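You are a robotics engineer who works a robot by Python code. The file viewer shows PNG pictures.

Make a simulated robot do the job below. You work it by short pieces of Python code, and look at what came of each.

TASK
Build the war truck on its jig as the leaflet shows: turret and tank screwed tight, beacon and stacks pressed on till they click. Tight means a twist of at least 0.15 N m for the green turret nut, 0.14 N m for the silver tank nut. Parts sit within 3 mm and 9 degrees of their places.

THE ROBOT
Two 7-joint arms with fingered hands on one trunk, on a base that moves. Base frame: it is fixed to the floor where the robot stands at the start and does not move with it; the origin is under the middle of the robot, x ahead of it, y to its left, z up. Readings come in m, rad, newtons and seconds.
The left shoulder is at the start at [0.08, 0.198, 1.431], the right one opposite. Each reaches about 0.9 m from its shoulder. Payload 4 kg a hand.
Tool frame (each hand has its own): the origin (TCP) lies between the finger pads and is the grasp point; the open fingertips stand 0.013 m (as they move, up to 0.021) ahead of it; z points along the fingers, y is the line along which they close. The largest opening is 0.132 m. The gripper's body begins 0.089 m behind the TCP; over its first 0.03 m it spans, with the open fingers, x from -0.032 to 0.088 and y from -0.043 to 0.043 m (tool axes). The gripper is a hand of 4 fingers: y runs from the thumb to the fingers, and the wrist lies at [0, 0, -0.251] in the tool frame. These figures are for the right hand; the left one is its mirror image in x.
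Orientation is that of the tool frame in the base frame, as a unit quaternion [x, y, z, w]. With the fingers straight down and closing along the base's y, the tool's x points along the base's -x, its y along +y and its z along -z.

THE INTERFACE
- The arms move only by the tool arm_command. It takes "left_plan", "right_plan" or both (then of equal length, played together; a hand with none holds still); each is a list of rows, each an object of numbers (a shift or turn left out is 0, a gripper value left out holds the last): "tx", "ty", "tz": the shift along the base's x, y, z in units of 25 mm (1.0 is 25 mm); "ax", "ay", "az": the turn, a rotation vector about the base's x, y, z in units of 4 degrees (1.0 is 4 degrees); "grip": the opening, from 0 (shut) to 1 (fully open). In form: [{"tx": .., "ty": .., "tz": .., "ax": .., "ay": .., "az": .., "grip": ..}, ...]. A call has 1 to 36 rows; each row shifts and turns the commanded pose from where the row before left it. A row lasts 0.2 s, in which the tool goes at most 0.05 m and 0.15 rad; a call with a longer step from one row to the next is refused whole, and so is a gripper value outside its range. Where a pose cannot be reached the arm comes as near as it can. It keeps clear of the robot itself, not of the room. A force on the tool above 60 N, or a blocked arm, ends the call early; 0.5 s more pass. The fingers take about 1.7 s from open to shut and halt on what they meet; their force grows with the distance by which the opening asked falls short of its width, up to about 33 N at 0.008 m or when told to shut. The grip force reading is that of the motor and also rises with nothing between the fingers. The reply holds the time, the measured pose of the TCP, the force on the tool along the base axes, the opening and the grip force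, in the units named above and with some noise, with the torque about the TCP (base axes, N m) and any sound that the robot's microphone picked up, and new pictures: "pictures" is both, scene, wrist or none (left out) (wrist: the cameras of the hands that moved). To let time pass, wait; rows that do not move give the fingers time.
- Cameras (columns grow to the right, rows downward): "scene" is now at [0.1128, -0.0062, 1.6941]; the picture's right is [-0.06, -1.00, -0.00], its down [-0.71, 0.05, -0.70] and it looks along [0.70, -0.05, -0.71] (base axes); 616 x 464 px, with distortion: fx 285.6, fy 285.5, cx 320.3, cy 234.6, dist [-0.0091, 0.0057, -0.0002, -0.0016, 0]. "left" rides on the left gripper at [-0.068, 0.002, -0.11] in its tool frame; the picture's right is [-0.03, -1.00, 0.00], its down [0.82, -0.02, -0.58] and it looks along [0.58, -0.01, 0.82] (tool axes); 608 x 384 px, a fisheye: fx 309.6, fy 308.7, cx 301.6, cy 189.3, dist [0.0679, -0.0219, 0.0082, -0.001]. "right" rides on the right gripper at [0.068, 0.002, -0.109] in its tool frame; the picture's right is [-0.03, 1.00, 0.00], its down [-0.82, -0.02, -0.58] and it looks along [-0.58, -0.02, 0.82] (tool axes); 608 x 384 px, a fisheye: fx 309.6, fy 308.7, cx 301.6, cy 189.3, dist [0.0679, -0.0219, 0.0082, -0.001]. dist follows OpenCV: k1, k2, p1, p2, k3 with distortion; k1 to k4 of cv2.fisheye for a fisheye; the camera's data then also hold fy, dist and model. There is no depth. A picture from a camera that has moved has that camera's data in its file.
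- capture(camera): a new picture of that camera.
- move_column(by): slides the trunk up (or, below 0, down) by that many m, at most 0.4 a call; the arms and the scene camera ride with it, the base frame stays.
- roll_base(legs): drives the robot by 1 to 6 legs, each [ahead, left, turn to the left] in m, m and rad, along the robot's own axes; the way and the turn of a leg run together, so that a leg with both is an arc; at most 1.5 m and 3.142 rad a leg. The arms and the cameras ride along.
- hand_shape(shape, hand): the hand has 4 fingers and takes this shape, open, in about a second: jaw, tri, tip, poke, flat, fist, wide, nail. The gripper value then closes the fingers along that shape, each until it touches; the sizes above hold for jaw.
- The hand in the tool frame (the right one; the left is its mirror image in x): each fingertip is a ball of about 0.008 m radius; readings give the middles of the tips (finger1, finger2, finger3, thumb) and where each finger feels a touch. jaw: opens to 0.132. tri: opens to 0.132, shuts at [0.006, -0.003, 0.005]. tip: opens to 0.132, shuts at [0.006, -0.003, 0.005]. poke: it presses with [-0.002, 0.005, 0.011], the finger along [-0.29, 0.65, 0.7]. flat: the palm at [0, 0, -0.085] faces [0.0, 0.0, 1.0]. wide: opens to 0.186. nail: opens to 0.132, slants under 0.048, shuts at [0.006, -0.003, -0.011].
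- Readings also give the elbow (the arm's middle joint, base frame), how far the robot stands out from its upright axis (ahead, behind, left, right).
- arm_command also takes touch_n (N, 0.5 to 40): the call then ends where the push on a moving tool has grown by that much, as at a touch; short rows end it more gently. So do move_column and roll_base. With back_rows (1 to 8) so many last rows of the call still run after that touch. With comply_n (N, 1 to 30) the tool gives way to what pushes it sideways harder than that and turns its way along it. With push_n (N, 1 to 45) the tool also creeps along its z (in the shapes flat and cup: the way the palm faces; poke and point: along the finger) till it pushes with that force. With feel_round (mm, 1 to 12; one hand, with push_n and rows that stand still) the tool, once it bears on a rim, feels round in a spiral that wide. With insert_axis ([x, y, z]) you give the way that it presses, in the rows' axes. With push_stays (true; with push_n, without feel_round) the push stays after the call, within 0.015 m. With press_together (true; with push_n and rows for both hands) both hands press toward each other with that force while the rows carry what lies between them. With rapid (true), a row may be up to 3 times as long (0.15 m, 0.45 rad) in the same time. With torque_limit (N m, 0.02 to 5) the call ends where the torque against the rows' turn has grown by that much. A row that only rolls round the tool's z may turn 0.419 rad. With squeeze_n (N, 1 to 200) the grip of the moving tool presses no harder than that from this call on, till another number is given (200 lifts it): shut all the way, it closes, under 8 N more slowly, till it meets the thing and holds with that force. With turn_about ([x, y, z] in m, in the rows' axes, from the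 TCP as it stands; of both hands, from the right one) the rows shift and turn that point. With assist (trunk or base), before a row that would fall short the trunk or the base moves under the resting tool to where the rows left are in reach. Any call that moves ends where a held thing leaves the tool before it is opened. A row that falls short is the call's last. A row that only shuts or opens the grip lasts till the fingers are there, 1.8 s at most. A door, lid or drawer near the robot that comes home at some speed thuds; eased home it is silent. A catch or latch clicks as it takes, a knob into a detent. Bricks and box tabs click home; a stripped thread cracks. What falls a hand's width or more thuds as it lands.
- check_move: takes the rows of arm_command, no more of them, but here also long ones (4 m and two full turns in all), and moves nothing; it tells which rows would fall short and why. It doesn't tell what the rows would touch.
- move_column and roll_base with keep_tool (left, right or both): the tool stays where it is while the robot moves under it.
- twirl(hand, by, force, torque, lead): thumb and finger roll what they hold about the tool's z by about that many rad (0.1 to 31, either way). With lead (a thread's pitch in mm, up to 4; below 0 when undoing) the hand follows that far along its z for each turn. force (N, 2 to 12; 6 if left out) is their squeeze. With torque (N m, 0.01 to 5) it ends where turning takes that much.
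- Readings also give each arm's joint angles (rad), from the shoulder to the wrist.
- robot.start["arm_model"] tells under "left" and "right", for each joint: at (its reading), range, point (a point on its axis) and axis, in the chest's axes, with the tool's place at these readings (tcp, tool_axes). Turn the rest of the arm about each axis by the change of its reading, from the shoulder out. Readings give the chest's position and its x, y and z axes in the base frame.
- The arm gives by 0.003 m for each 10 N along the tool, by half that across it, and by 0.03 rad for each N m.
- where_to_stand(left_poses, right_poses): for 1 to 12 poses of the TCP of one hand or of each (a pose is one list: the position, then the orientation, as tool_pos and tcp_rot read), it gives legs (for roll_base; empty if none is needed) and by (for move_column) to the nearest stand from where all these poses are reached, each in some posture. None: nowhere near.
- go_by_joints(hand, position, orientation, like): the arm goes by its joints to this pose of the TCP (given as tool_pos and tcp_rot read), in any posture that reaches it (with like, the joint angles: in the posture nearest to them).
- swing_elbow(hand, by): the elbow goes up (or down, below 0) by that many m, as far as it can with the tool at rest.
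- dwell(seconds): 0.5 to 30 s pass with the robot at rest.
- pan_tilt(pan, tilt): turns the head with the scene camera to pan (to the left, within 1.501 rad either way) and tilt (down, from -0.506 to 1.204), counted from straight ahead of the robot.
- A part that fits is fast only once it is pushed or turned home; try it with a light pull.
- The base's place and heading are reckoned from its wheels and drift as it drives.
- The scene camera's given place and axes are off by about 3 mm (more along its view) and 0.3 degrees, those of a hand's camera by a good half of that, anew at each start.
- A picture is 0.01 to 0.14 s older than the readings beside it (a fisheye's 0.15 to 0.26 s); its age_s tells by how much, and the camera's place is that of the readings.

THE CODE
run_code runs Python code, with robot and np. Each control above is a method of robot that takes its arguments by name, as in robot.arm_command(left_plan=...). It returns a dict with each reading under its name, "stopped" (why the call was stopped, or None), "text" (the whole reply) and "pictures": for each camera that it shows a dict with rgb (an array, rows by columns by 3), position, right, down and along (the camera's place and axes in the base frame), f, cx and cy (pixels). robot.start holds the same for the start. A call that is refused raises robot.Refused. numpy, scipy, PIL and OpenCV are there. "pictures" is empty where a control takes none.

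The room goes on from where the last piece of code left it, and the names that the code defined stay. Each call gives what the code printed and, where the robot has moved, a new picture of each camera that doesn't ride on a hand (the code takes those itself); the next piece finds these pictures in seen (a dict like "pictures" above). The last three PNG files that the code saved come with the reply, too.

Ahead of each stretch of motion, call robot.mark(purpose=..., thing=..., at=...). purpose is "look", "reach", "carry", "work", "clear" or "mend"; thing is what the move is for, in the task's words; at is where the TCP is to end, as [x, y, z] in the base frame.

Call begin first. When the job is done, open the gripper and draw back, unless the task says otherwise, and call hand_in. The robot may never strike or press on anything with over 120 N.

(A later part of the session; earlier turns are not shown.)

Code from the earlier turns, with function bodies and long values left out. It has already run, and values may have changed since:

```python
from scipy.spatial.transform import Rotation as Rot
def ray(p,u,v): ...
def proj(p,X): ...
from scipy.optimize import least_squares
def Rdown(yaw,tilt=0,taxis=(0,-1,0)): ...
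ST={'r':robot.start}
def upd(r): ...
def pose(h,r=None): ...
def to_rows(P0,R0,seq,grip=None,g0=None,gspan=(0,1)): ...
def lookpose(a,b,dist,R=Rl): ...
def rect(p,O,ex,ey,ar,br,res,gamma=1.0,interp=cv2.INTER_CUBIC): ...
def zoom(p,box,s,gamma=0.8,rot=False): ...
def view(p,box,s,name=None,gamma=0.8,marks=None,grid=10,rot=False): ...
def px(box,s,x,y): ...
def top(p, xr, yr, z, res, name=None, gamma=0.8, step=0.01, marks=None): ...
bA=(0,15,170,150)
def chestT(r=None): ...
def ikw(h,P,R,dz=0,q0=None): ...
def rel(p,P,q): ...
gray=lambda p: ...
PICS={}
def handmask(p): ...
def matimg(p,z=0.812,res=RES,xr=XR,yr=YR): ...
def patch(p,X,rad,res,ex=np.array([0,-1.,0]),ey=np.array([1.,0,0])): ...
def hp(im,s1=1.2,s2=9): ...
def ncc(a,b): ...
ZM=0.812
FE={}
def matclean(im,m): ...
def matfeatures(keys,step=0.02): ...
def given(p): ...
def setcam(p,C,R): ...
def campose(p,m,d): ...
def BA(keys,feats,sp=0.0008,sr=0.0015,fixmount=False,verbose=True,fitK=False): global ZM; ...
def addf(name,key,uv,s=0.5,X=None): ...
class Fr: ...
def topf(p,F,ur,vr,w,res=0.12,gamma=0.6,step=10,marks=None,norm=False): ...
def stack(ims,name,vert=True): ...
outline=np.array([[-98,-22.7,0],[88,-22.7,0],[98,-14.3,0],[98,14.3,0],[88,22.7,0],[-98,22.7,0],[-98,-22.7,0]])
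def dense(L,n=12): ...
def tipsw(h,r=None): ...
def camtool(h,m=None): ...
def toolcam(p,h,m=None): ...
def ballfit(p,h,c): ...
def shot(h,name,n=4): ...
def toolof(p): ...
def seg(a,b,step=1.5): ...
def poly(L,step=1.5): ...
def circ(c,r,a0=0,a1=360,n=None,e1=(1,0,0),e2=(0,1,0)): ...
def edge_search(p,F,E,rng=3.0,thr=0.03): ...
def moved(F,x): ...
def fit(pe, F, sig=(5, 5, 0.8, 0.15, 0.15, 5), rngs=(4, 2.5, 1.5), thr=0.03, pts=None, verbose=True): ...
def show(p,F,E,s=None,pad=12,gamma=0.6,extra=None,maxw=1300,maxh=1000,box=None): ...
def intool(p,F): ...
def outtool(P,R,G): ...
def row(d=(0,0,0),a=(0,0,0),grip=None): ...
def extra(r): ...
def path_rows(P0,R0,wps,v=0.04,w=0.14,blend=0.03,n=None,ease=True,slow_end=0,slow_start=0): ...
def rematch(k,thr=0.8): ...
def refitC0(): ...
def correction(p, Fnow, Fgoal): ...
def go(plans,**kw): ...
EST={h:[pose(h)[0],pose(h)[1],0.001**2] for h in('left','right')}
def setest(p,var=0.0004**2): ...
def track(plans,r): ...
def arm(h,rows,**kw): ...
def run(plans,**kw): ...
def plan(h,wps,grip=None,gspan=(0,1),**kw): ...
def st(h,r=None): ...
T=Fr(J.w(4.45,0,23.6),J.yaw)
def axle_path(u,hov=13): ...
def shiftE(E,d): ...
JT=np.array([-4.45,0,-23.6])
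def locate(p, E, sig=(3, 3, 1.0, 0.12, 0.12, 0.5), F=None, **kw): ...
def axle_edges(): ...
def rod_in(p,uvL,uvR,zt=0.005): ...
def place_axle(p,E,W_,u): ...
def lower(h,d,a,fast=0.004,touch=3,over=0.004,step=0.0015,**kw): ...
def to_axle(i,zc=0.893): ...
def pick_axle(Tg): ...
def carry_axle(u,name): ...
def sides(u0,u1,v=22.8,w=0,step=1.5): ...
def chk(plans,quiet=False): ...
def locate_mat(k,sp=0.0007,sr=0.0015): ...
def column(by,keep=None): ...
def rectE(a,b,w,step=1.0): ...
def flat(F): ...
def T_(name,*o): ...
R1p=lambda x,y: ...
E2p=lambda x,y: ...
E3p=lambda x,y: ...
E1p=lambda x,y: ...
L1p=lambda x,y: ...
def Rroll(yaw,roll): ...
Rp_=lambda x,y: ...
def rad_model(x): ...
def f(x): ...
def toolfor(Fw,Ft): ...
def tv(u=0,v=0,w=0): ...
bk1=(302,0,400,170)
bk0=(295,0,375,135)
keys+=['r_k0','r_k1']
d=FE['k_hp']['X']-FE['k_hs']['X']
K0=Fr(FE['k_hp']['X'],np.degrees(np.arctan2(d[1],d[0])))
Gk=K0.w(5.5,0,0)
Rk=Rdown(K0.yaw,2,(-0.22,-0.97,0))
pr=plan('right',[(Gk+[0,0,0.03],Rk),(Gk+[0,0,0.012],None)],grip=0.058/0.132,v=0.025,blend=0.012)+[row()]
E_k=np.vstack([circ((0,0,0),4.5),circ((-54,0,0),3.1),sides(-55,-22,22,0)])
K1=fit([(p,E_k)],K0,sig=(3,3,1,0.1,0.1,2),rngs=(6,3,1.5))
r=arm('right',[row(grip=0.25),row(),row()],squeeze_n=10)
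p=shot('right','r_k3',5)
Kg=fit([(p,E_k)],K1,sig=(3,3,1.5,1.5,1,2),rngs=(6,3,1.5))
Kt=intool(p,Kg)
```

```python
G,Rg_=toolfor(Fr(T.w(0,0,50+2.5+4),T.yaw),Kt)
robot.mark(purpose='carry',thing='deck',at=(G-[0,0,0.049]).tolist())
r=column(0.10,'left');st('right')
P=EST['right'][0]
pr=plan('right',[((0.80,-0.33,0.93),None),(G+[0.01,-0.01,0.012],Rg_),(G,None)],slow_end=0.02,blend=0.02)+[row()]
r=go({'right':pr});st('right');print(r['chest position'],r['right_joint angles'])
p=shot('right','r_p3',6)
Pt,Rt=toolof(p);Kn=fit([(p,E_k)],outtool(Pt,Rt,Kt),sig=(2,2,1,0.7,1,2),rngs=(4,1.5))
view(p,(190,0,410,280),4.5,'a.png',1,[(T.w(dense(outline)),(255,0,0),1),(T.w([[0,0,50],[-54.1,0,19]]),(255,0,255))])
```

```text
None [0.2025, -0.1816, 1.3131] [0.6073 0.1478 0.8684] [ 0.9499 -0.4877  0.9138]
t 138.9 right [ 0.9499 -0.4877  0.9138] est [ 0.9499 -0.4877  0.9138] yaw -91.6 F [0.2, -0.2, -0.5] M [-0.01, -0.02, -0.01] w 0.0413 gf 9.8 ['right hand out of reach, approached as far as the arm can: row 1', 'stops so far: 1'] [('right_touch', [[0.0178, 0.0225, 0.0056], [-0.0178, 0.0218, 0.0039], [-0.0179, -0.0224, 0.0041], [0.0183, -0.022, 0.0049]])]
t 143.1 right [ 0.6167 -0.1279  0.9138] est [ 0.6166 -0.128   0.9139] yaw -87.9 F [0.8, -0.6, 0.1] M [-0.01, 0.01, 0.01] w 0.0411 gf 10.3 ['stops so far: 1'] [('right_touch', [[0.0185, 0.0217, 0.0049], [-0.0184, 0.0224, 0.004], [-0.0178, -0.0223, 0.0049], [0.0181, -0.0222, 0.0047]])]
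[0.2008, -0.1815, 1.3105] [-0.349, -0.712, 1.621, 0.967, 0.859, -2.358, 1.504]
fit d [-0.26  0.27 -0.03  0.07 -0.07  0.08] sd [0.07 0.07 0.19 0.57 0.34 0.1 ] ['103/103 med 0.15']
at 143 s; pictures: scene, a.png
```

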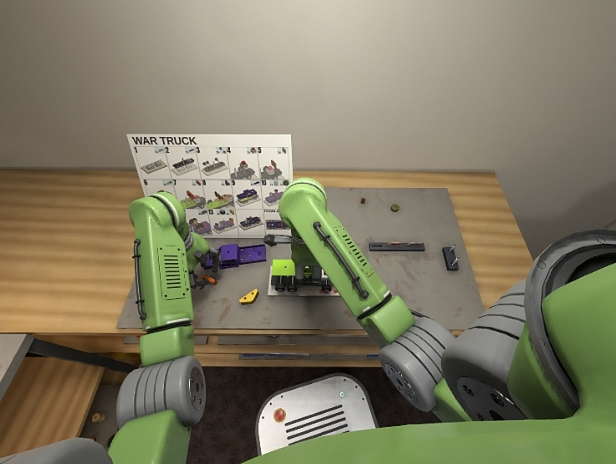

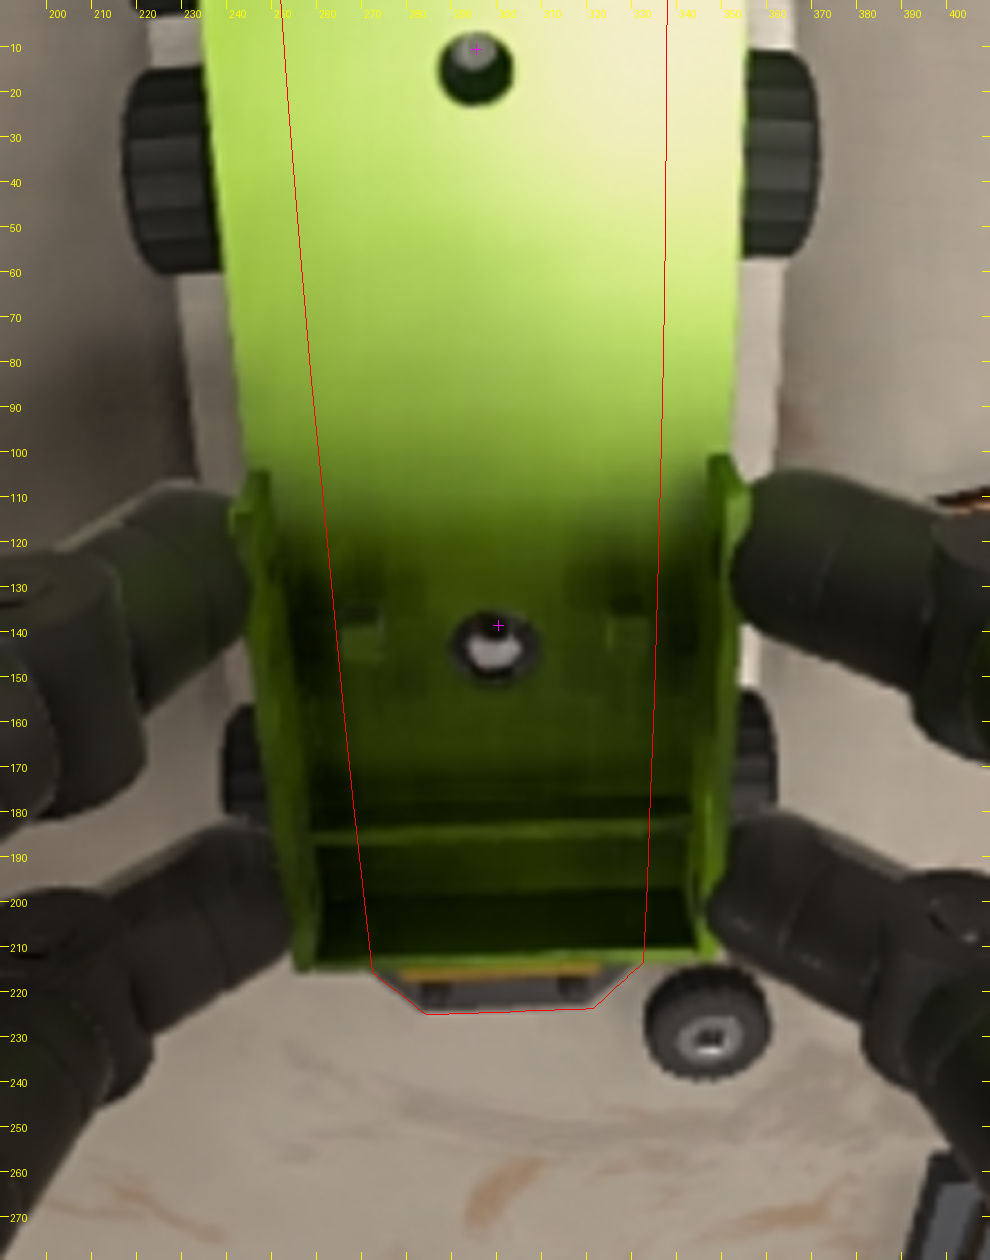

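```python
print(rematch('r_p3'));locate_mat('r_p3')
Pt,Rt=toolof(p);Kn=fit([(p,E_k)],outtool(Pt,Rt,Kt),sig=(2,2,1,0.7,1,2),rngs=(4,1.5));print('hole',T.l(Kn.O),'stud hole',T.l(Kn.w(-54,0,0)),np.degrees(Rot.from_matrix(T.R.T@Kn.R).as_rotvec()))
ex=[(T.w(circ((0,0,50),2.0,n=24)[:,:3]),(255,0,0)),(T.w(circ((0,0,41.5),4.1,n=24)[:,:3]),(0,0,255)),(T.w(circ((-54.1,0,19),1.8,n=24)[:,:3]),(255,0,0))]
stack([show(p,Kn,E_k,box=(282,128,316,160),s=20,gamma=0.6,extra=ex),show(p,Kn,E_k,box=(278,0,312,32),s=20,gamma=0.6,extra=ex)],'a.png',vert=False)
```

```text
37
r_p3 37 pts, med 0.16 [ 0.3 -0.9 -0.1 -1.2 -0.5  1.9]
fit d [-0.26  0.27 -0.03  0.07 -0.07  0.08] sd [0.07 0.07 0.19 0.57 0.34 0.1 ] ['103/103 med 0.15']
hole [ 0.4117 -0.0023 56.6872] stud hole [-53.5879  -0.0286  56.4864] [ 0.1969 -0.213   0.0283]
box (282, 128, 316, 160) s 20.0
box (278, 0, 312, 32) s 20.0
at 143 s; pictures: a.png
```

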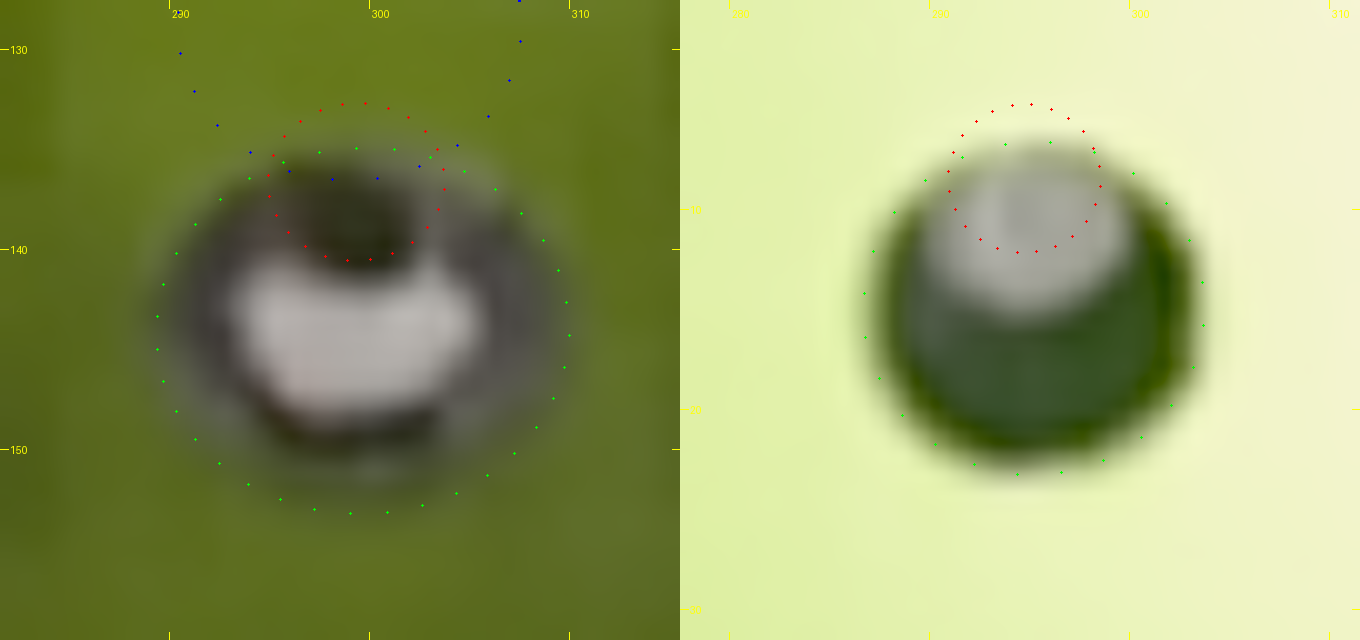

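```python
z0=ST['r']['right_tool_pos'][2]
steps=[3,4,3,1.5,1.5,1.5,3,4,4,4,3,1.5,1.5,1.5,3,3,3,1.5,1.5,1.5,1.2]
print(sum(steps))
rows=[row(tv(0,0,-s_)) for s_ in steps]+[row()]
rows[0]=row(tv(0,0,-3),T.R@np.array([-0.1,0.15,0]))
r=arm('right',rows,touch_n=3);st('right');print('sank',z0-r['right_tool_pos'][2])
q=shot('right','r_p3b',5)
Pt,Rt=toolof(q);Kn2=fit([(q,E_k[20:])],outtool(Pt,Rt,Kt),sig=(2,2,1,0.7,1,2),rngs=(4,1.5));print(T.l(Kn2.O),intool(q,Kn2).O)
view(q,(190,0,410,280),4.5,'a.png',0.8)
```

```text
51.7
t 147.6 right [ 0.6159 -0.1297  0.8676] est [ 0.6159 -0.1297  0.8676] yaw -87.9 F [1.1, 0.2, 0.7] M [0.01, 0.04, -0.01] w 0.0406 gf 9.1 ['stops so far: 1', "stopped in row 20 (right hand): the force on the tool changed by as much as was asked; the commanded pose now lies on the row's line, as far along as the tool got"] [('right_touch', [[0.0177, 0.0227, 0.0049], [-0.0187, 0.0218, 0.0036], [-0.0179, -0.022, 0.005], [0.0176, -0.0225, 0.0049]])]
sank 0.04619999999999991
fit d [-0.18  0.36 -0.03 -0.25 -0.18  0.11] sd [0.09 0.13 0.29 0.62 0.45 0.16] ['82/83 med 0.24']
[ 0.5321 -1.076   9.7527] [0.005  0.0009 0.012 ]
at 148 s; pictures: scene, a.png
```

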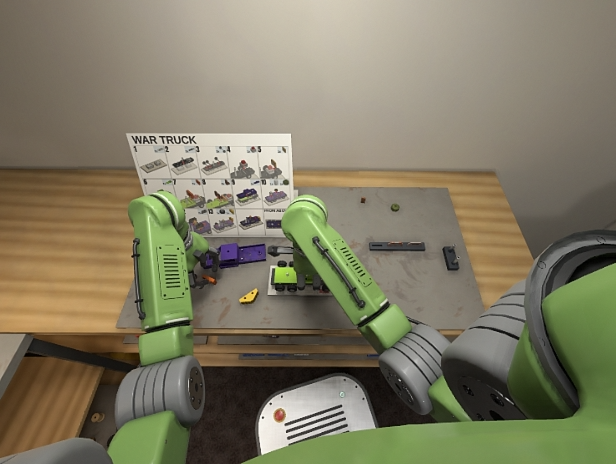

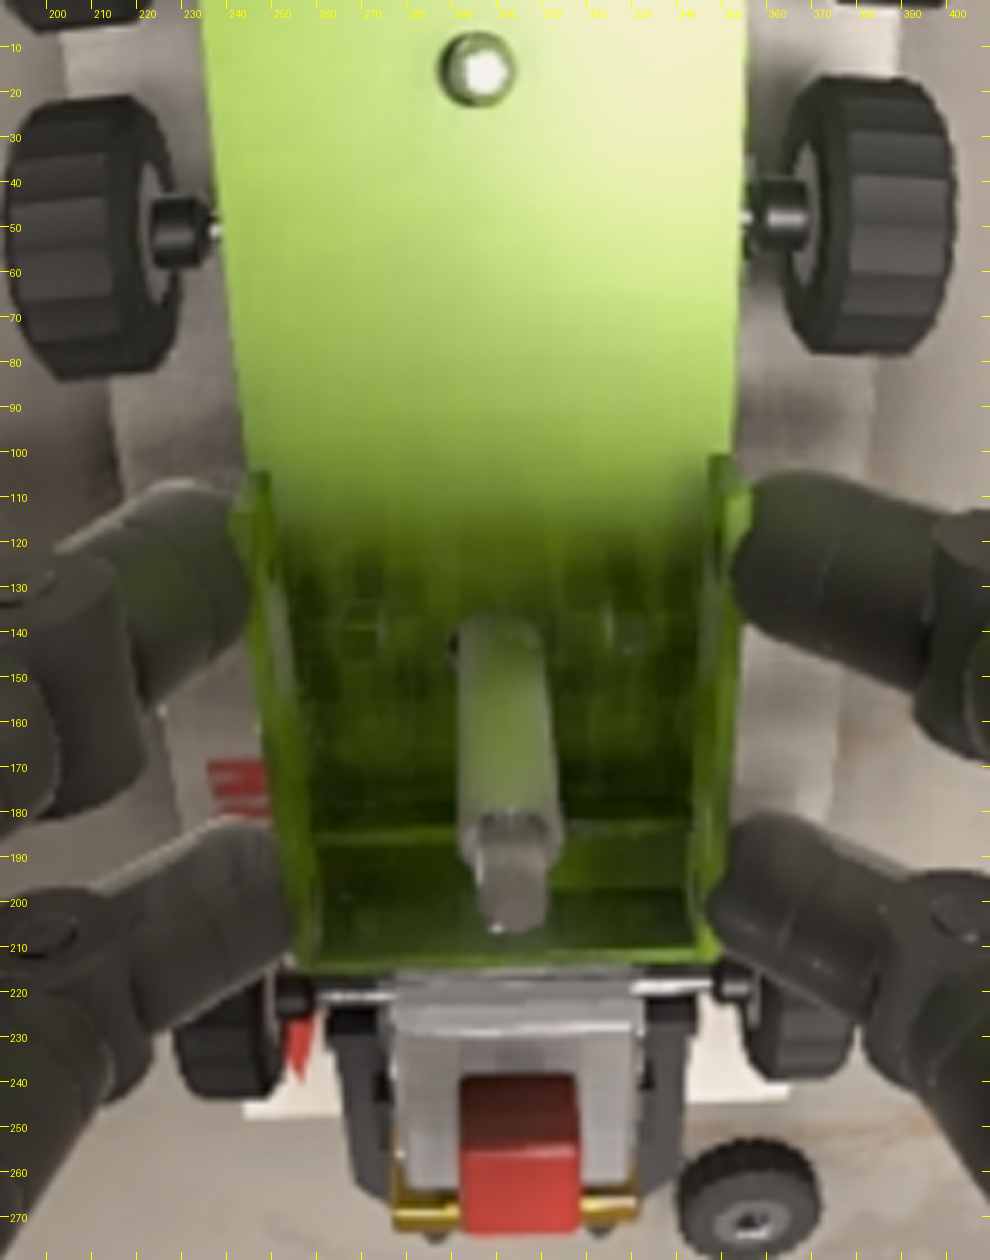

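```python
robot.mark(purpose='clear',thing='deck',at=(EST['right'][0]+[0,0,0.05]).tolist())
r=arm('right',[row(grip=0.056/0.132),row()]);st('right')
q=shot('right','r_p3c',6);print(rematch('r_p3c'));locate_mat('r_p3c')
E6=np.vstack([sides(58,80),shiftE(np.vstack([sides(-25,-8,43.6),sides(20,42,43.6),seg((103.3,-43,0),(103.3,-33,0)),seg((103.3,43,0),(103.3,33,0))]),JT)])
locate(q,E6,sig=(0.7,0.7,0.5,0.1,0.1,0.2),rngs=(3,1.5))
E_k2=np.vstack([circ((-54,0,0),3.1),sides(-55,-22,22,0),sides(-19,30,22,10.5),seg((31.2,-21,10.5),(31.2,21,10.5))])
KD=fit([(q,E_k2)],Fr(T.w(0,0,9.5),T.yaw),sig=(1,1,2,0.5,1,1),rngs=(4,1.5));print(T.l(KD.O),np.degrees(Rot.from_matrix(T.R.T@KD.R).as_rotvec()))
show(q,KD,E_k2,box=(190,0,410,280),s=4,gamma=0.8).save('a.png')
p=PICS['l_d2'];view(p,(240,70,360,210),8,'b.png',0.7)
```

```text
t 149.0 right [ 0.6157 -0.1294  0.8671] est [ 0.6158 -0.1295  0.8673] yaw -87.9 F [0.9, 0.1, -0.1] M [0.0, 0.01, -0.01] w 0.056 gf 0.1 ['stops so far: 1'] []
18
r_p3c 18 pts, med 0.24 [0.  0.5 0.2 0.1 0.  0.9]
fit d [-0.65 -0.13  0.53  0.02 -0.01 -0.23] sd [0.31 0.1  0.21 0.09 0.09 0.09] ['78/90 med 0.24']
fit d [ 0.54 -0.74 -0.18 -0.32 -0.14  0.26] sd [0.08 0.04 0.11 0.32 0.22 0.08] ['160/160 med 0.19']
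[ 0.5357 -0.7391  9.3224] [-0.3222 -0.1408  0.2566]
box (190, 0, 410, 280) s 4.0
at 149 s; pictures: scene, a.png, b.png
```

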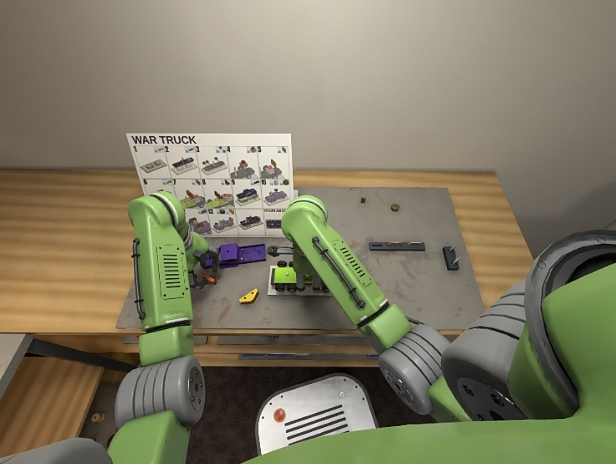

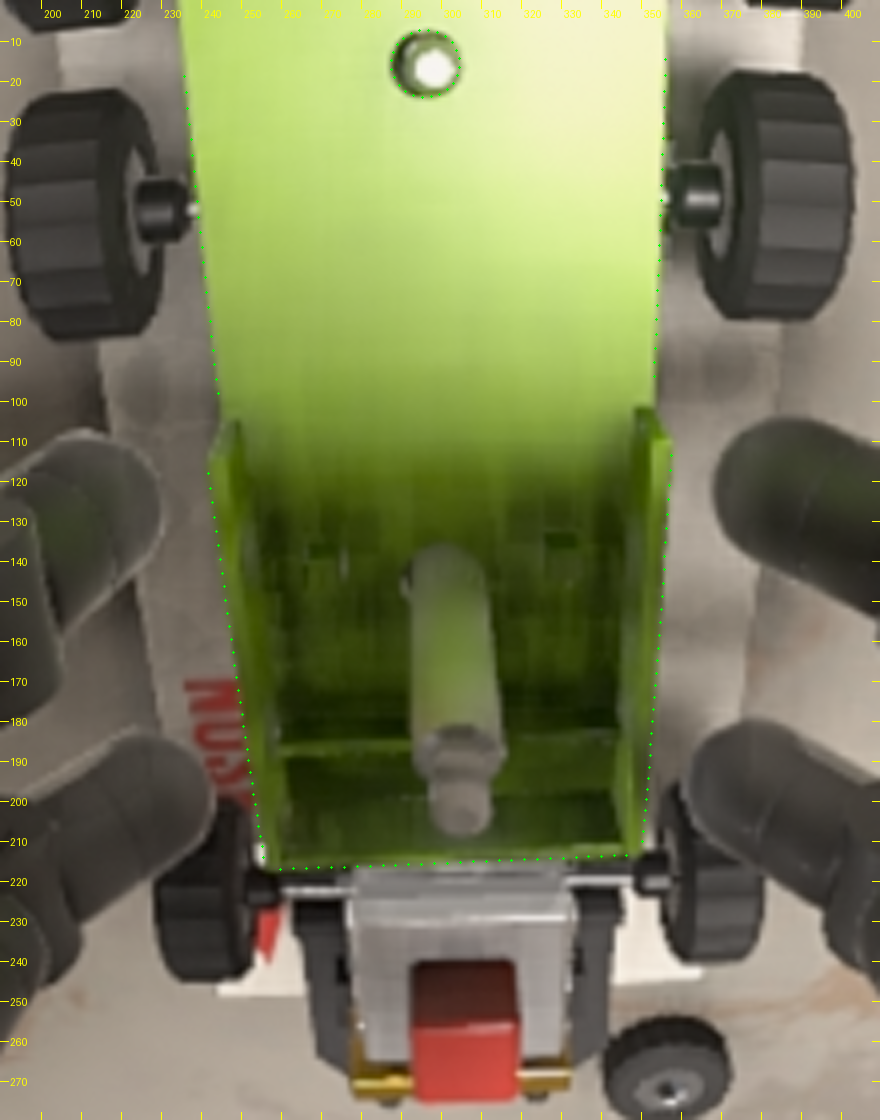

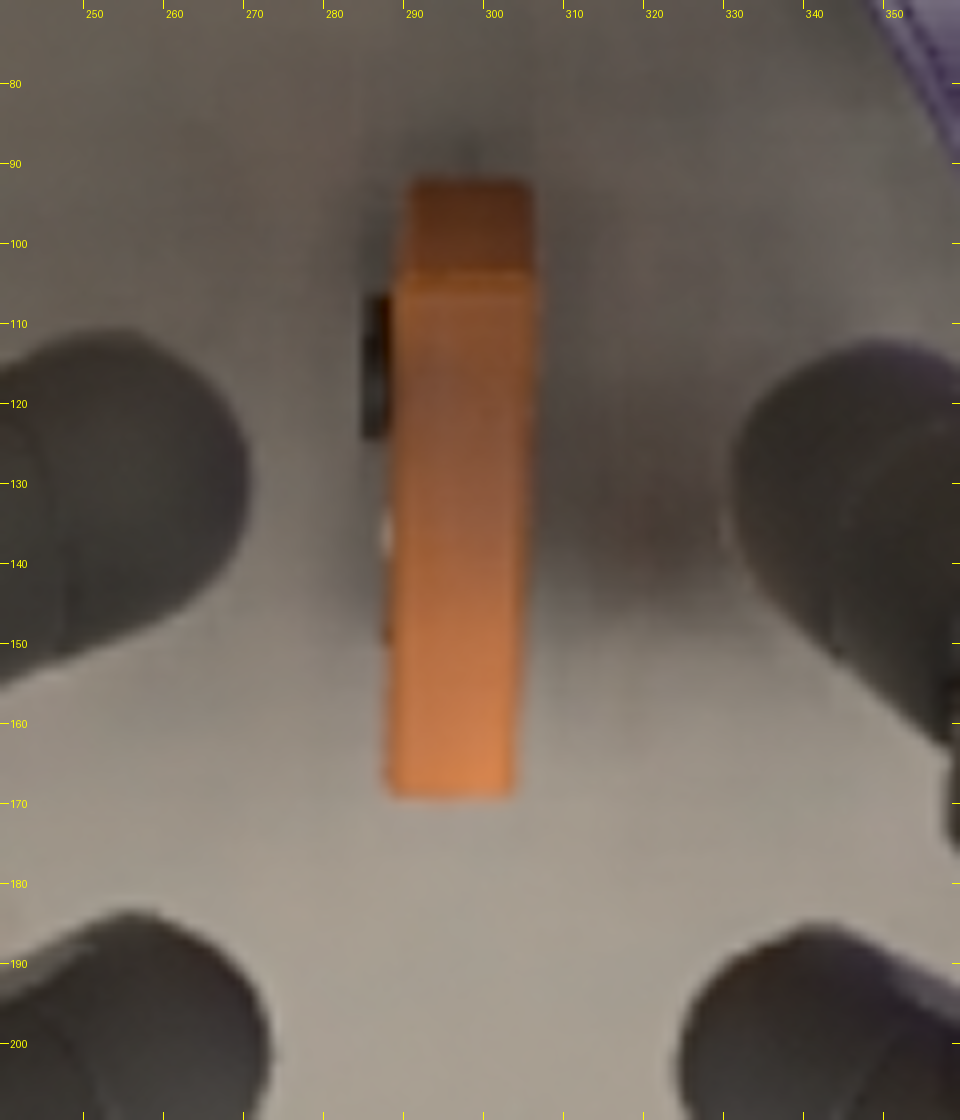

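```python
for k in ['l_d1','l_d2']: print(rematch(k))
bd=(240,70);bd1=(270,70,330,160)
view(PICS['l_d1'],bd1,9,'a.png',0.7)
```

```text
12
12
at 149 s; pictures: a.png
```

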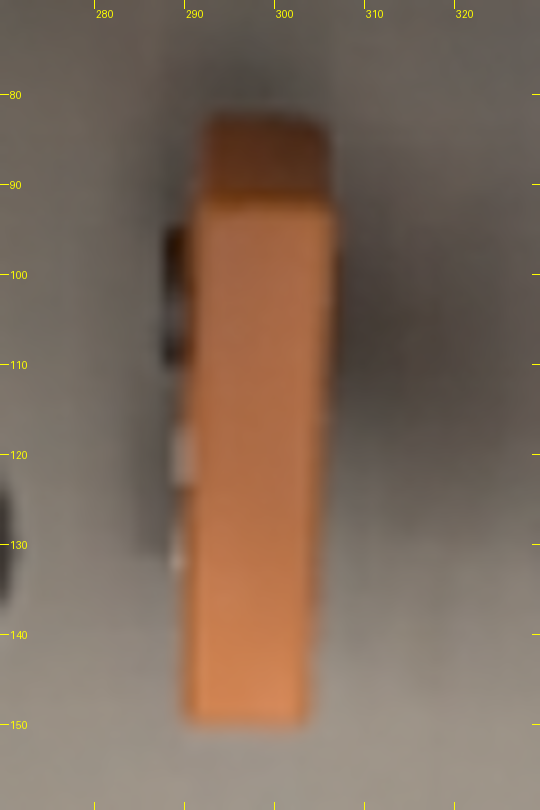

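```python
for k in ['l_d1','l_d2']: locate_mat(k)
# box frame: a along the length toward the far (-y) end, b across (toward image right), corners (sa,sb,top)
ob=[('l_d2',(-1,-1,1),px(bd,8,389,270)),('l_d2',(-1,1,1),px(bd,8,541,270)),('l_d2',(1,-1,1),px(bd,8,383,799)),('l_d2',(1,1,1),px(bd,8,517,799)),('l_d2',(-1,-1,0),px(bd,8,406,178)),('l_d2',(-1,1,0),px(bd,8,533,179)),
    ('l_d1',(-1,-1,1),px(bd1,9,193,201)),('l_d1',(-1,1,1),px(bd1,9,336,203)),('l_d1',(1,-1,1),px(bd1,9,180,726)),('l_d1',(1,1,1),px(bd1,9,310,728)),('l_d1',(-1,-1,0),px(bd1,9,203,111)),('l_d1',(-1,1,0),px(bd1,9,330,114))]
for n,c in [('d_t1',(-1,1,1)),('d_t2',(-1,-1,1)),('d_t3',(1,1,1)),('d_t4',(1,-1,1)),('d_b1',(-1,1,0))]:
    for k,uv in FE[n]['obs'].items(): ob.append((k,c,uv))
def f(x):
    F=Fr([x[0]/1000,x[1]/1000,ZM],x[2]);return np.concatenate([proj(PICS[k],F.w(c[0]*x[3]/2,c[1]*x[4]/2,c[2]*x[5]))[0]-uv for k,c,uv in ob])
s=least_squares(f,[606,149,-112,39,8.5,22],loss='soft_l1');print(s.x.round(2),np.abs(s.fun).mean(),np.sqrt(np.diag(np.linalg.inv(s.jac.T@s.jac))).round(2)*0.4)
DB=Fr([s.x[0]/1000,s.x[1]/1000,ZM],s.x[2]);DL,DT,DH=s.x[3:]
print('tool in dash',DB.l(toolof(PICS['l_d2'])[0]),EST['left'][0],toolof(PICS['l_d2'])[0])
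stack([topf(PICS['r_k3'],Kg,(-10,36),(-24,24),w,0.1,gamma=0.55,step=2) for w in(0,4,10.5)],'a.png',vert=False)
```

```text
l_d1 12 pts, med 0.24 [ 0.2  0.3 -0.7  0.9 -0.5 -0. ]
l_d2 12 pts, med 0.48 [ 0.6 -0.6  0.6 -1.3  0.5 -0.9]
[ 605.39  146.38 -112.42   38.35    8.99   20.8 ] 0.3519399961335265 [0.084 0.144 0.18  0.192 0.116 0.252]
tool in dash [ 0.0031  1.8397 56.2491] [0.607  0.1476 0.8684] [0.6071 0.1457 0.8691]
at 149 s; pictures: a.png
```

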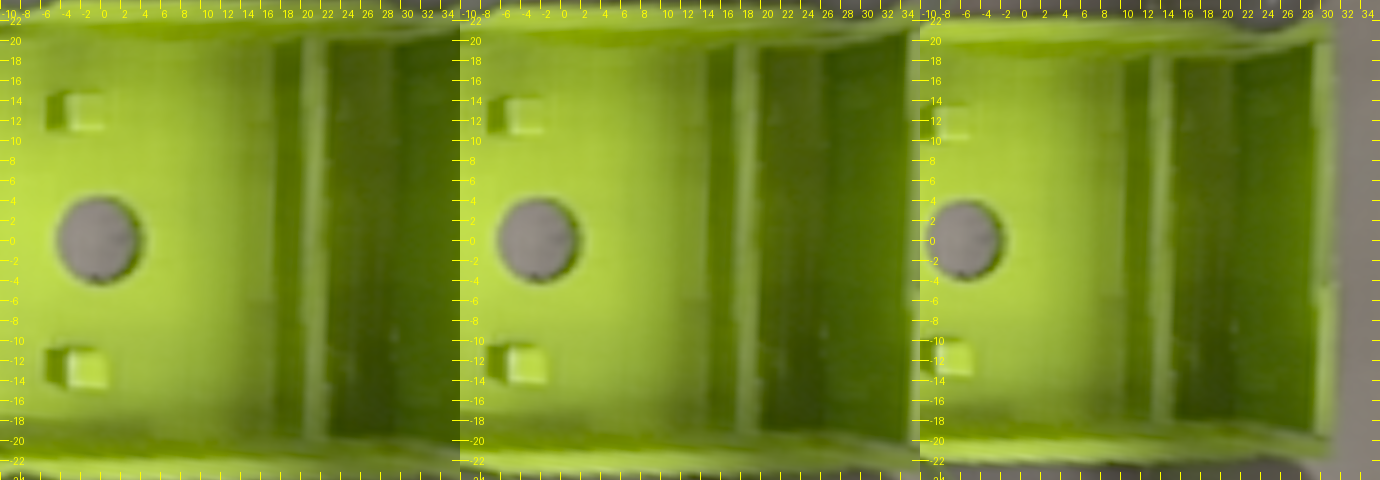

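```python
def onx(pt,u,v,x):
    d=ray(pt,u,v);return pt['position']+d*(x-pt['position'][0])/d[0]
pt=toolcam(PICS['l_d1'],'left')
print('open 23:',[ (onx(pt,u/2,v/2,x)*1000).round(0) for u,v,x in [(406,258,-0.028),(768,272,-0.028),(275,350,-0.030)]])
pt=toolcam(PICS['r_en3'],'right')
print('open 43:',[ (onx(pt,u/2,v/2,x)*1000).round(0) for u,v,x in [(376,264,0.028),(846,242,0.028),(978,338,0.030)]])
pt=toolcam(PICS['r_ch1'],'right')
print('open 83:',[ (onx(pt,u/2.4,v/2.4,x)*1000).round(0) for u,v,x in [(355,328,0.028),(1118,303,0.028),(1243,424,0.030)]])
bb1=(330,10,490,180);view(PICS['l_d1'],bb1,6,'a.png',0.7)
```

```text
open 23: [array([-28.,  34., -15.]), array([-28., -28., -18.]), array([-30.,  43., -48.])]
open 43: [array([ 28., -34., -21.]), array([ 28.,  43., -17.]), array([ 30.,  49., -50.])]
open 83: [array([ 28., -48., -23.]), array([ 28.,  57., -20.]), array([ 30.,  55., -53.])]
at 149 s; pictures: a.png
```

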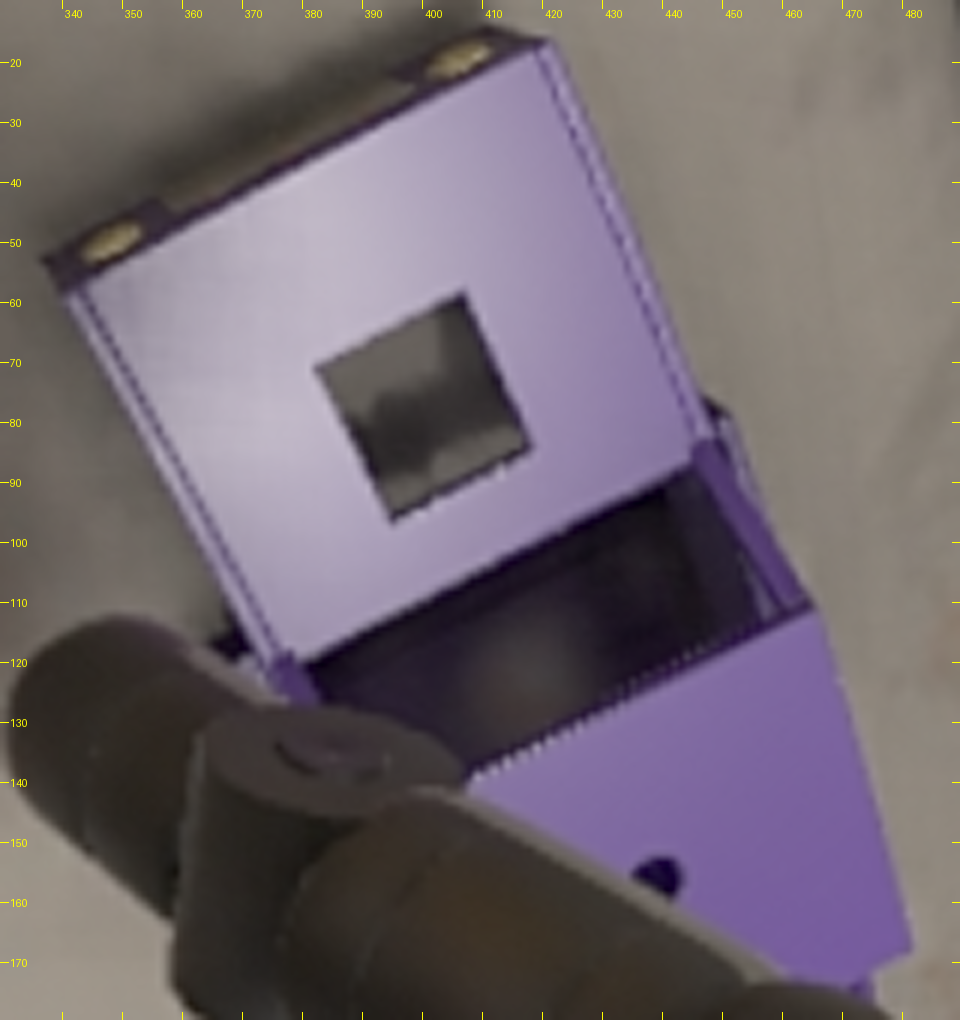

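```python
setest(PICS['l_d2']);EST['left'][0]=(EST['left'][0]+pose('left')[0])/2
Rd=Rdown(DB.yaw+180);Gd=DB.w(0,0,DH-2.6+5)
P=EST['right'][0]
pr=plan('right',[(P+[0,0,0.052],None),((0.76,-0.22,0.915),Rdown(0)),((0.905,-0.267,0.872),Rdown(90))],grip=0.022/0.132,gspan=(0.4,1),slow_start=0.02,blend=0.012)+[row()]
pl=plan('left',[(Gd+[0,0,0.012],Rd),(Gd,None)],grip=0.019/0.132,v=0.008,n=len(pr)-1)
robot.mark(purpose='reach',thing='dashboard',at=Gd.tolist())
r=go({'right':pr,'left':pl});st('right');st('left')
p=shot('left','l_d3',5);q=shot('right','r_s1',6)
def boxE(a,b,h,which):
    E={'far':seg((a,-b,h),(a,b,h),0.7),'near':seg((-a,-b,h),(-a,b,h),0.7),'nearb':seg((-a,-b,0),(-a,b,0),0.7),'l':seg((-a,-b,h),(a,-b,h),1),'r':seg((-a,b,h),(a,b,h),1)}
    return np.vstack([E[k] for k in which])
E_d=np.vstack([boxE(DL/2,DT/2,DH,['far','nearb','r']),seg((-5,-DT/2,DH),(DL/2,-DT/2,DH),1)])
D1=fit([(p,E_d)],DB,sig=(2,2,0.7,0.1,0.1,1),rngs=(5,2));print('tool in dash',D1.l(toolof(p)[0]),D1.yaw)
stack([show(p,D1,E_d,box=(240,90,360,230),s=6),view(q,(240,40,360,180),6,None,0.7)],'a.png',vert=False)
```

```text
t 154.8 right [ 0.9055 -0.2675  0.8712] est [ 0.9054 -0.2674  0.8714] yaw 90.3 F [0.1, 0.0, 0.5] M [-0.01, 0.02, -0.02] w 0.0206 gf 0.1 ['stops so far: 1'] []
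t 154.8 left [0.6059 0.1472 0.837 ] est [0.6055 0.1465 0.8362] yaw 67.6 F [0.1, 0.0, 0.1] M [0.0, -0.01, 0.01] w 0.0175 gf 0.0 ['stops so far: 1'] []
fit d [-0.26  0.25  0.44 -0.   -0.   -0.13] sd [0.21 0.06 0.33 0.1  0.1  0.25] ['86/86 med 0.22']
tool in dash [-0.7234  1.0161 24.7165] -112.55372022509798
box (240, 90, 360, 230) s 6.0
at 155 s; pictures: scene, a.png
```

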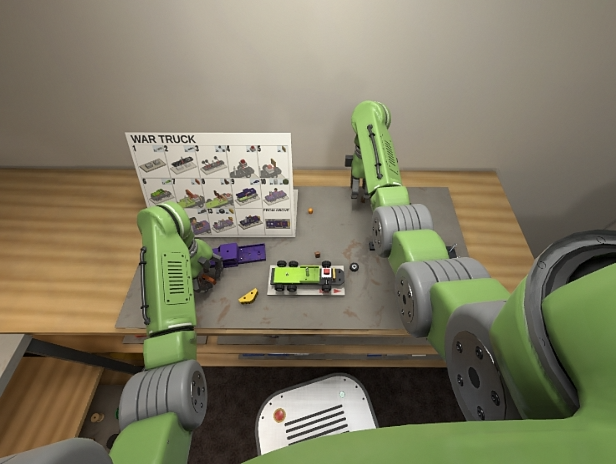

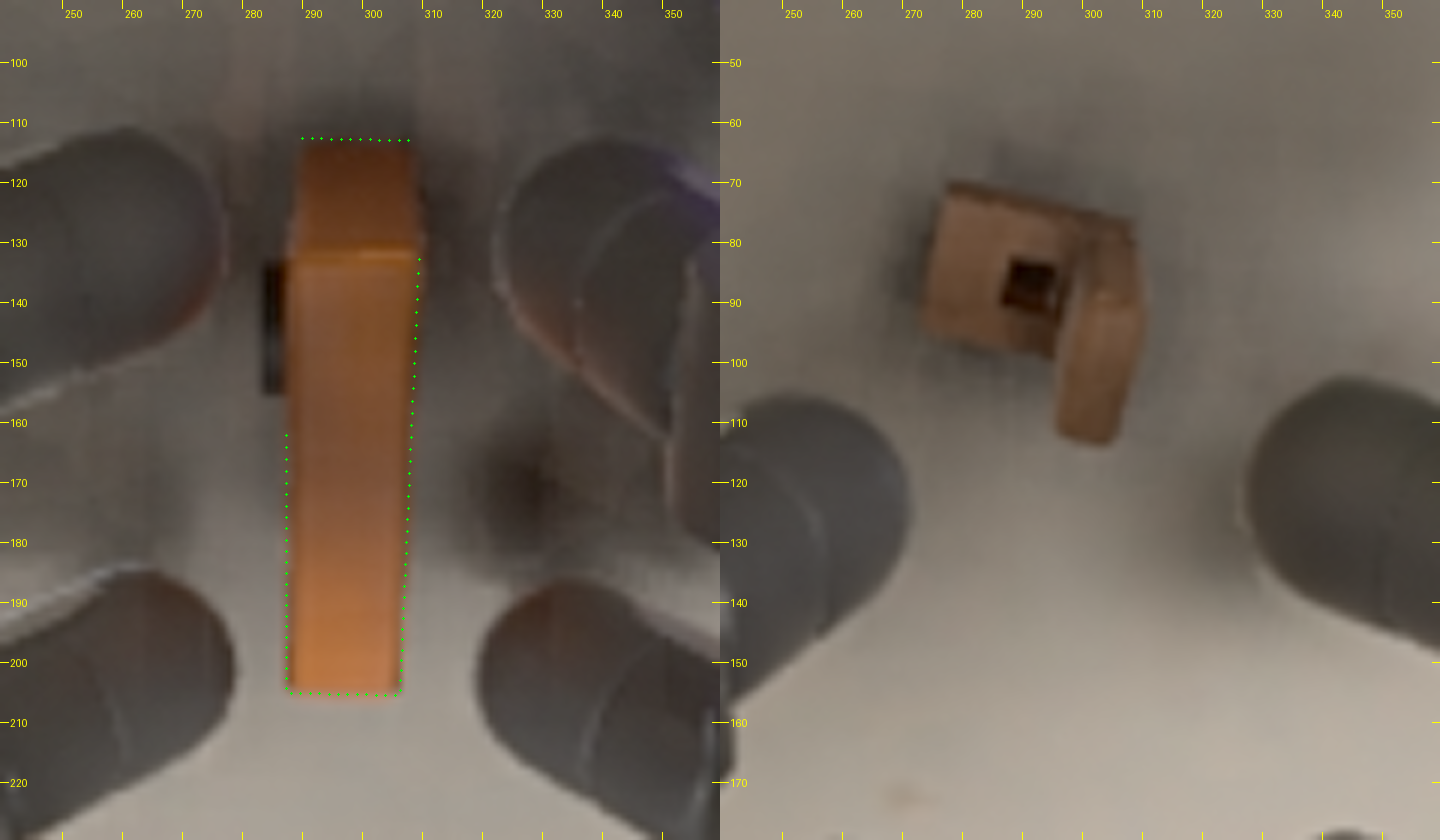

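```python
d=D1.R@np.array([0.6,-0.9,-1.4])/1000
r=arm('left',[row(d/2),row(d/2),row(grip=0.0),row(),row()],squeeze_n=6);st('left');print(r['left_fingertips'])
p=shot('left','l_d4',5)
D2=fit([(p,E_d)],D1,sig=(2,2,1,1,1,2),rngs=(4,2));Dt=intool(p,D2);print(Dt.O,np.degrees(Rot.from_matrix(Dt.R@np.diag([1.,-1,-1])).as_rotvec()))
show(p,D2,E_d,box=(240,90,360,230),s=6).save('a.png')
```

```text
t 156.5 left [0.6055 0.1473 0.8363] est [0.6046 0.1465 0.8351] yaw 67.6 F [-0.5, 0.5, 0.0] M [0.02, 0.02, -0.02] w 0.0038 gf 6.5 ['stops so far: 1'] [('left_touch', [[-0.0147, 0.0085, 0.0047], [0.0182, 0.0048, 0.0045], [0.0186, -0.0047, 0.0055], [-0.0183, -0.0035, 0.0053]])]
[[-0.0185, 0.0123, 0.0061], [0.0185, 0.0102, 0.005], [0.018, -0.011, 0.0049], [-0.0178, -0.0086, 0.0052]]
fit d [ 0.93 -1.05 -0.54 -0.13  0.26  3.42] sd [0.27 0.35 0.37 0.95 0.99 0.3 ] ['86/86 med 0.30']
[0.0011 0.0008 0.0231] [-0.1235 -0.4774 -3.2602]
box (240, 90, 360, 230) s 6.0
at 157 s; pictures: scene, a.png
```

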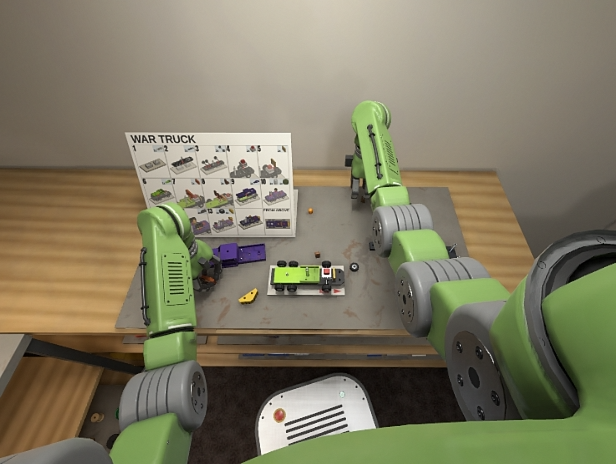

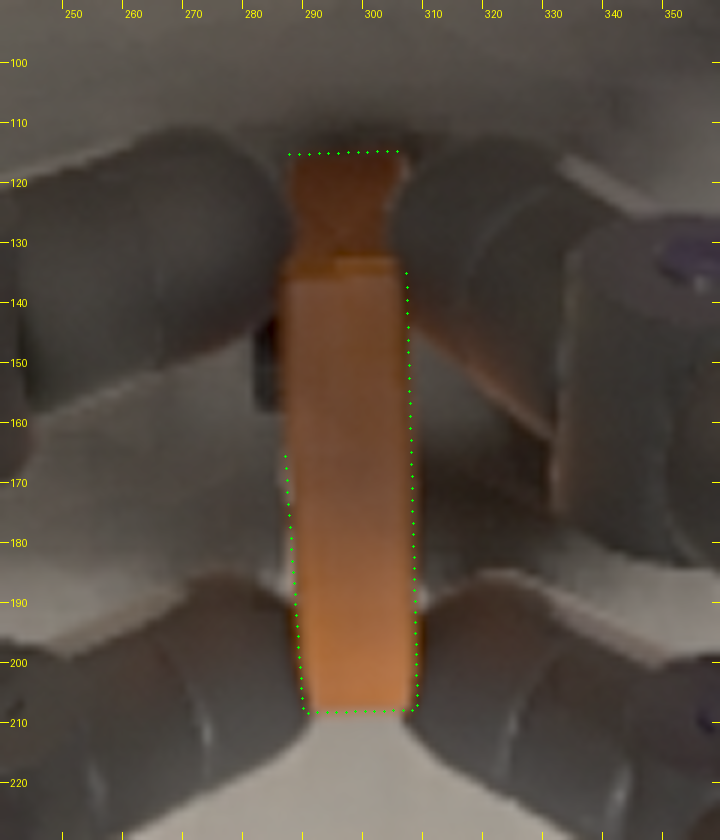

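```python
Dgoal=lambda w,u=0,v=0: Fr(KD.w(24.45+u,v,w),KD.yaw-90)
G,Rg_=toolfor(Dgoal(14),Dt);P=EST['left'][0]
robot.mark(purpose='carry',thing='dashboard',at=(G-[0,0,0.014]).tolist())
pl=plan('left',[(P+[0,0,0.06],None),(np.array([0.612,-0.03,0.93]),Rdown(20)),(np.array([G[0],G[1]-0.002,0.93]),Rg_),(G,None)],slow_start=0.02,slow_end=0.03,blend=0.015)+[row()]
r=go({'left':pl});st('left');print(r['left_joint angles'])
p=shot('left','l_p4',6)
Pt,Rt=toolof(p);Dn=fit([(p,E_d)],outtool(Pt,Rt,Dt),sig=(2,2,1,1,1,2),rngs=(4,2))
walls=[(-19.8,-22,10.5),(31.2,-22,10.5),(31.2,22,10.5),(-19.8,22,10.5)]
view(p,(150,40,450,260),4.5,'a.png',0.7,[(KD.w(dense(walls)),(255,0,0),1),(T.w(dense(outline)),(0,255,255),1)])
```

```text
t 160.4 left [ 0.6177 -0.1492  0.8914] est [ 0.618  -0.1493  0.8916] yaw -0.7 F [-0.8, 0.1, -0.1] M [0.02, 0.04, 0.04] w 0.0039 gf 6.3 ['stops so far: 1'] [('left_touch', [[-0.0154, 0.0067, 0.0053], [0.0186, 0.0036, 0.0044], [0.0181, -0.0055, 0.0052], [-0.0182, -0.0031, 0.0046]])]
[-0.738, -0.159, 1.253, 0.761, 2.262, 2.358, -2.044]
fit d [-0.28 -0.03  0.81  0.15 -0.02  1.4 ] sd [0.28 0.35 0.4  0.96 0.99 0.27] ['86/86 med 0.33']
at 160 s; pictures: scene, a.png
```

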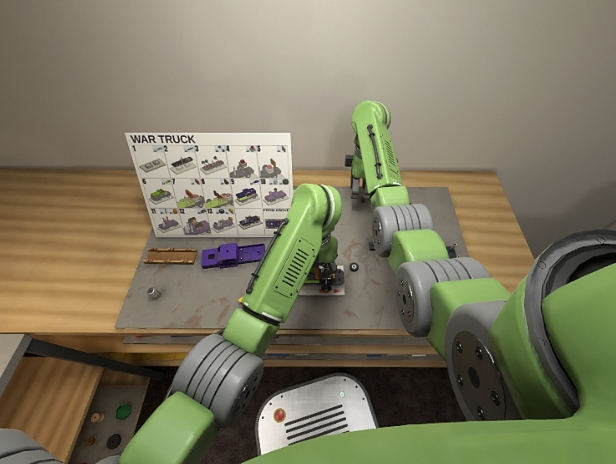

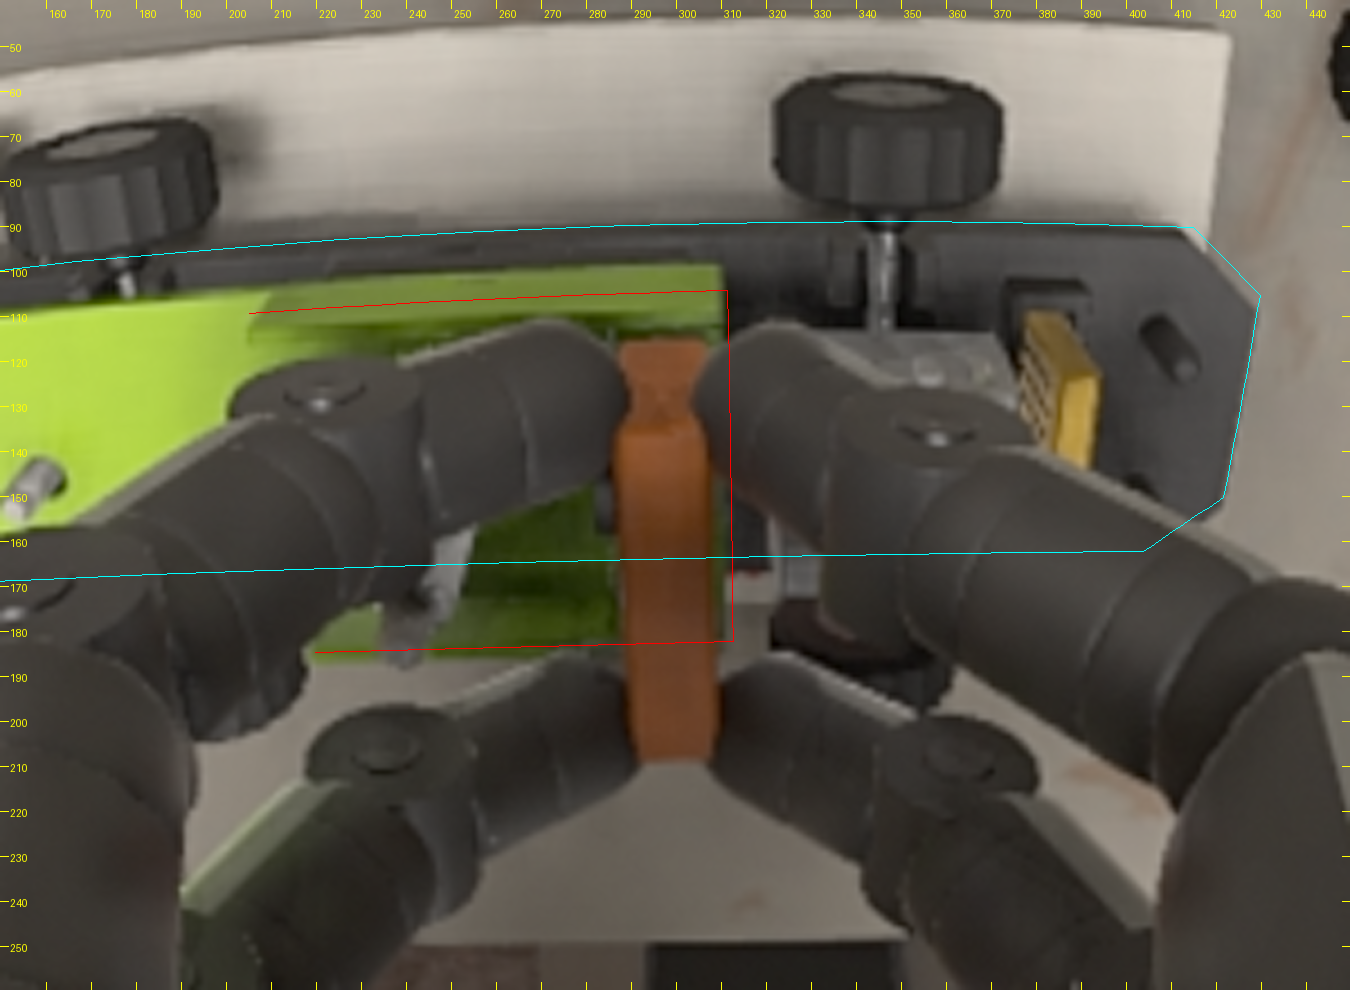

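```python
def conv(E,Fa,Fb):
    E=E.copy();E[:,:3]=Fb.l(Fa.w(E[:,:3]));E[:,3:]=E[:,3:]@Fa.R.T@Fb.R;return E
print(rematch('l_p4'));locate_mat('l_p4')
E7=np.vstack([seg((-19,22,-2.5),(31,22,-2.5)),seg((-19,-22,10.5),(17,-22,10.5)),seg((31.2,22,-2),(31.2,22,8),0.7),seg((31.2,-18,10.5),(31.2,5,10.5),1),seg((-50,22,-2.5),(-22,22,-2.5)),
  conv(np.vstack([poly([(87.7,22.8,0),(97.8,14.3,0),(97.8,-14.3,0)]),shiftE(poly([(-40,43.6,0),(103.3,43.6,0),(103.3,20,0)],3),JT)]),T,KD)])
locate(p,E7,F=KD,sig=(1,1,0.5,0.08,0.08,0.3),rngs=(3,1.5))
Pt,Rt=toolof(p);Dn=fit([(p,E_d)],outtool(Pt,Rt,Dt),sig=(2,2,0.4,1,1,2),rngs=(4,2))
print('dash in deck',KD.l(Dn.O),np.degrees(Rot.from_matrix(KD.R.T@Dn.R@Rot.from_euler('z',90,degrees=True).as_matrix()).as_rotvec()))
slot=np.vstack([shiftE(rectE(4.85,19.7,10.5,0.7),(24.45,0,0))])
show(p,KD,np.vstack([E7,slot]),box=(255,92,335,218),s=9,gamma=0.6,extra=[(Dn.w(E_d[:,:3]),(255,255,255))]).save('a.png')
```

```text
26
l_p4 26 pts, med 0.18 [ 0.8  0.3  0.1  0.1 -0.4  1.2]
fit d [-0.84  0.18  1.69  0.1  -0.07  0.03] sd [0.06 0.08 0.2  0.07 0.07 0.07] ['193/193 med 0.29']
fit d [-0.01 -0.08  0.32  0.06 -0.13  1.35] sd [0.23 0.35 0.3  0.96 0.98 0.26] ['85/86 med 0.34']
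dash in deck [25.0318 -0.334  12.6418] [0.3211 0.1932 1.5439]
box (255, 92, 335, 218) s 9.0
at 160 s; pictures: a.png
```

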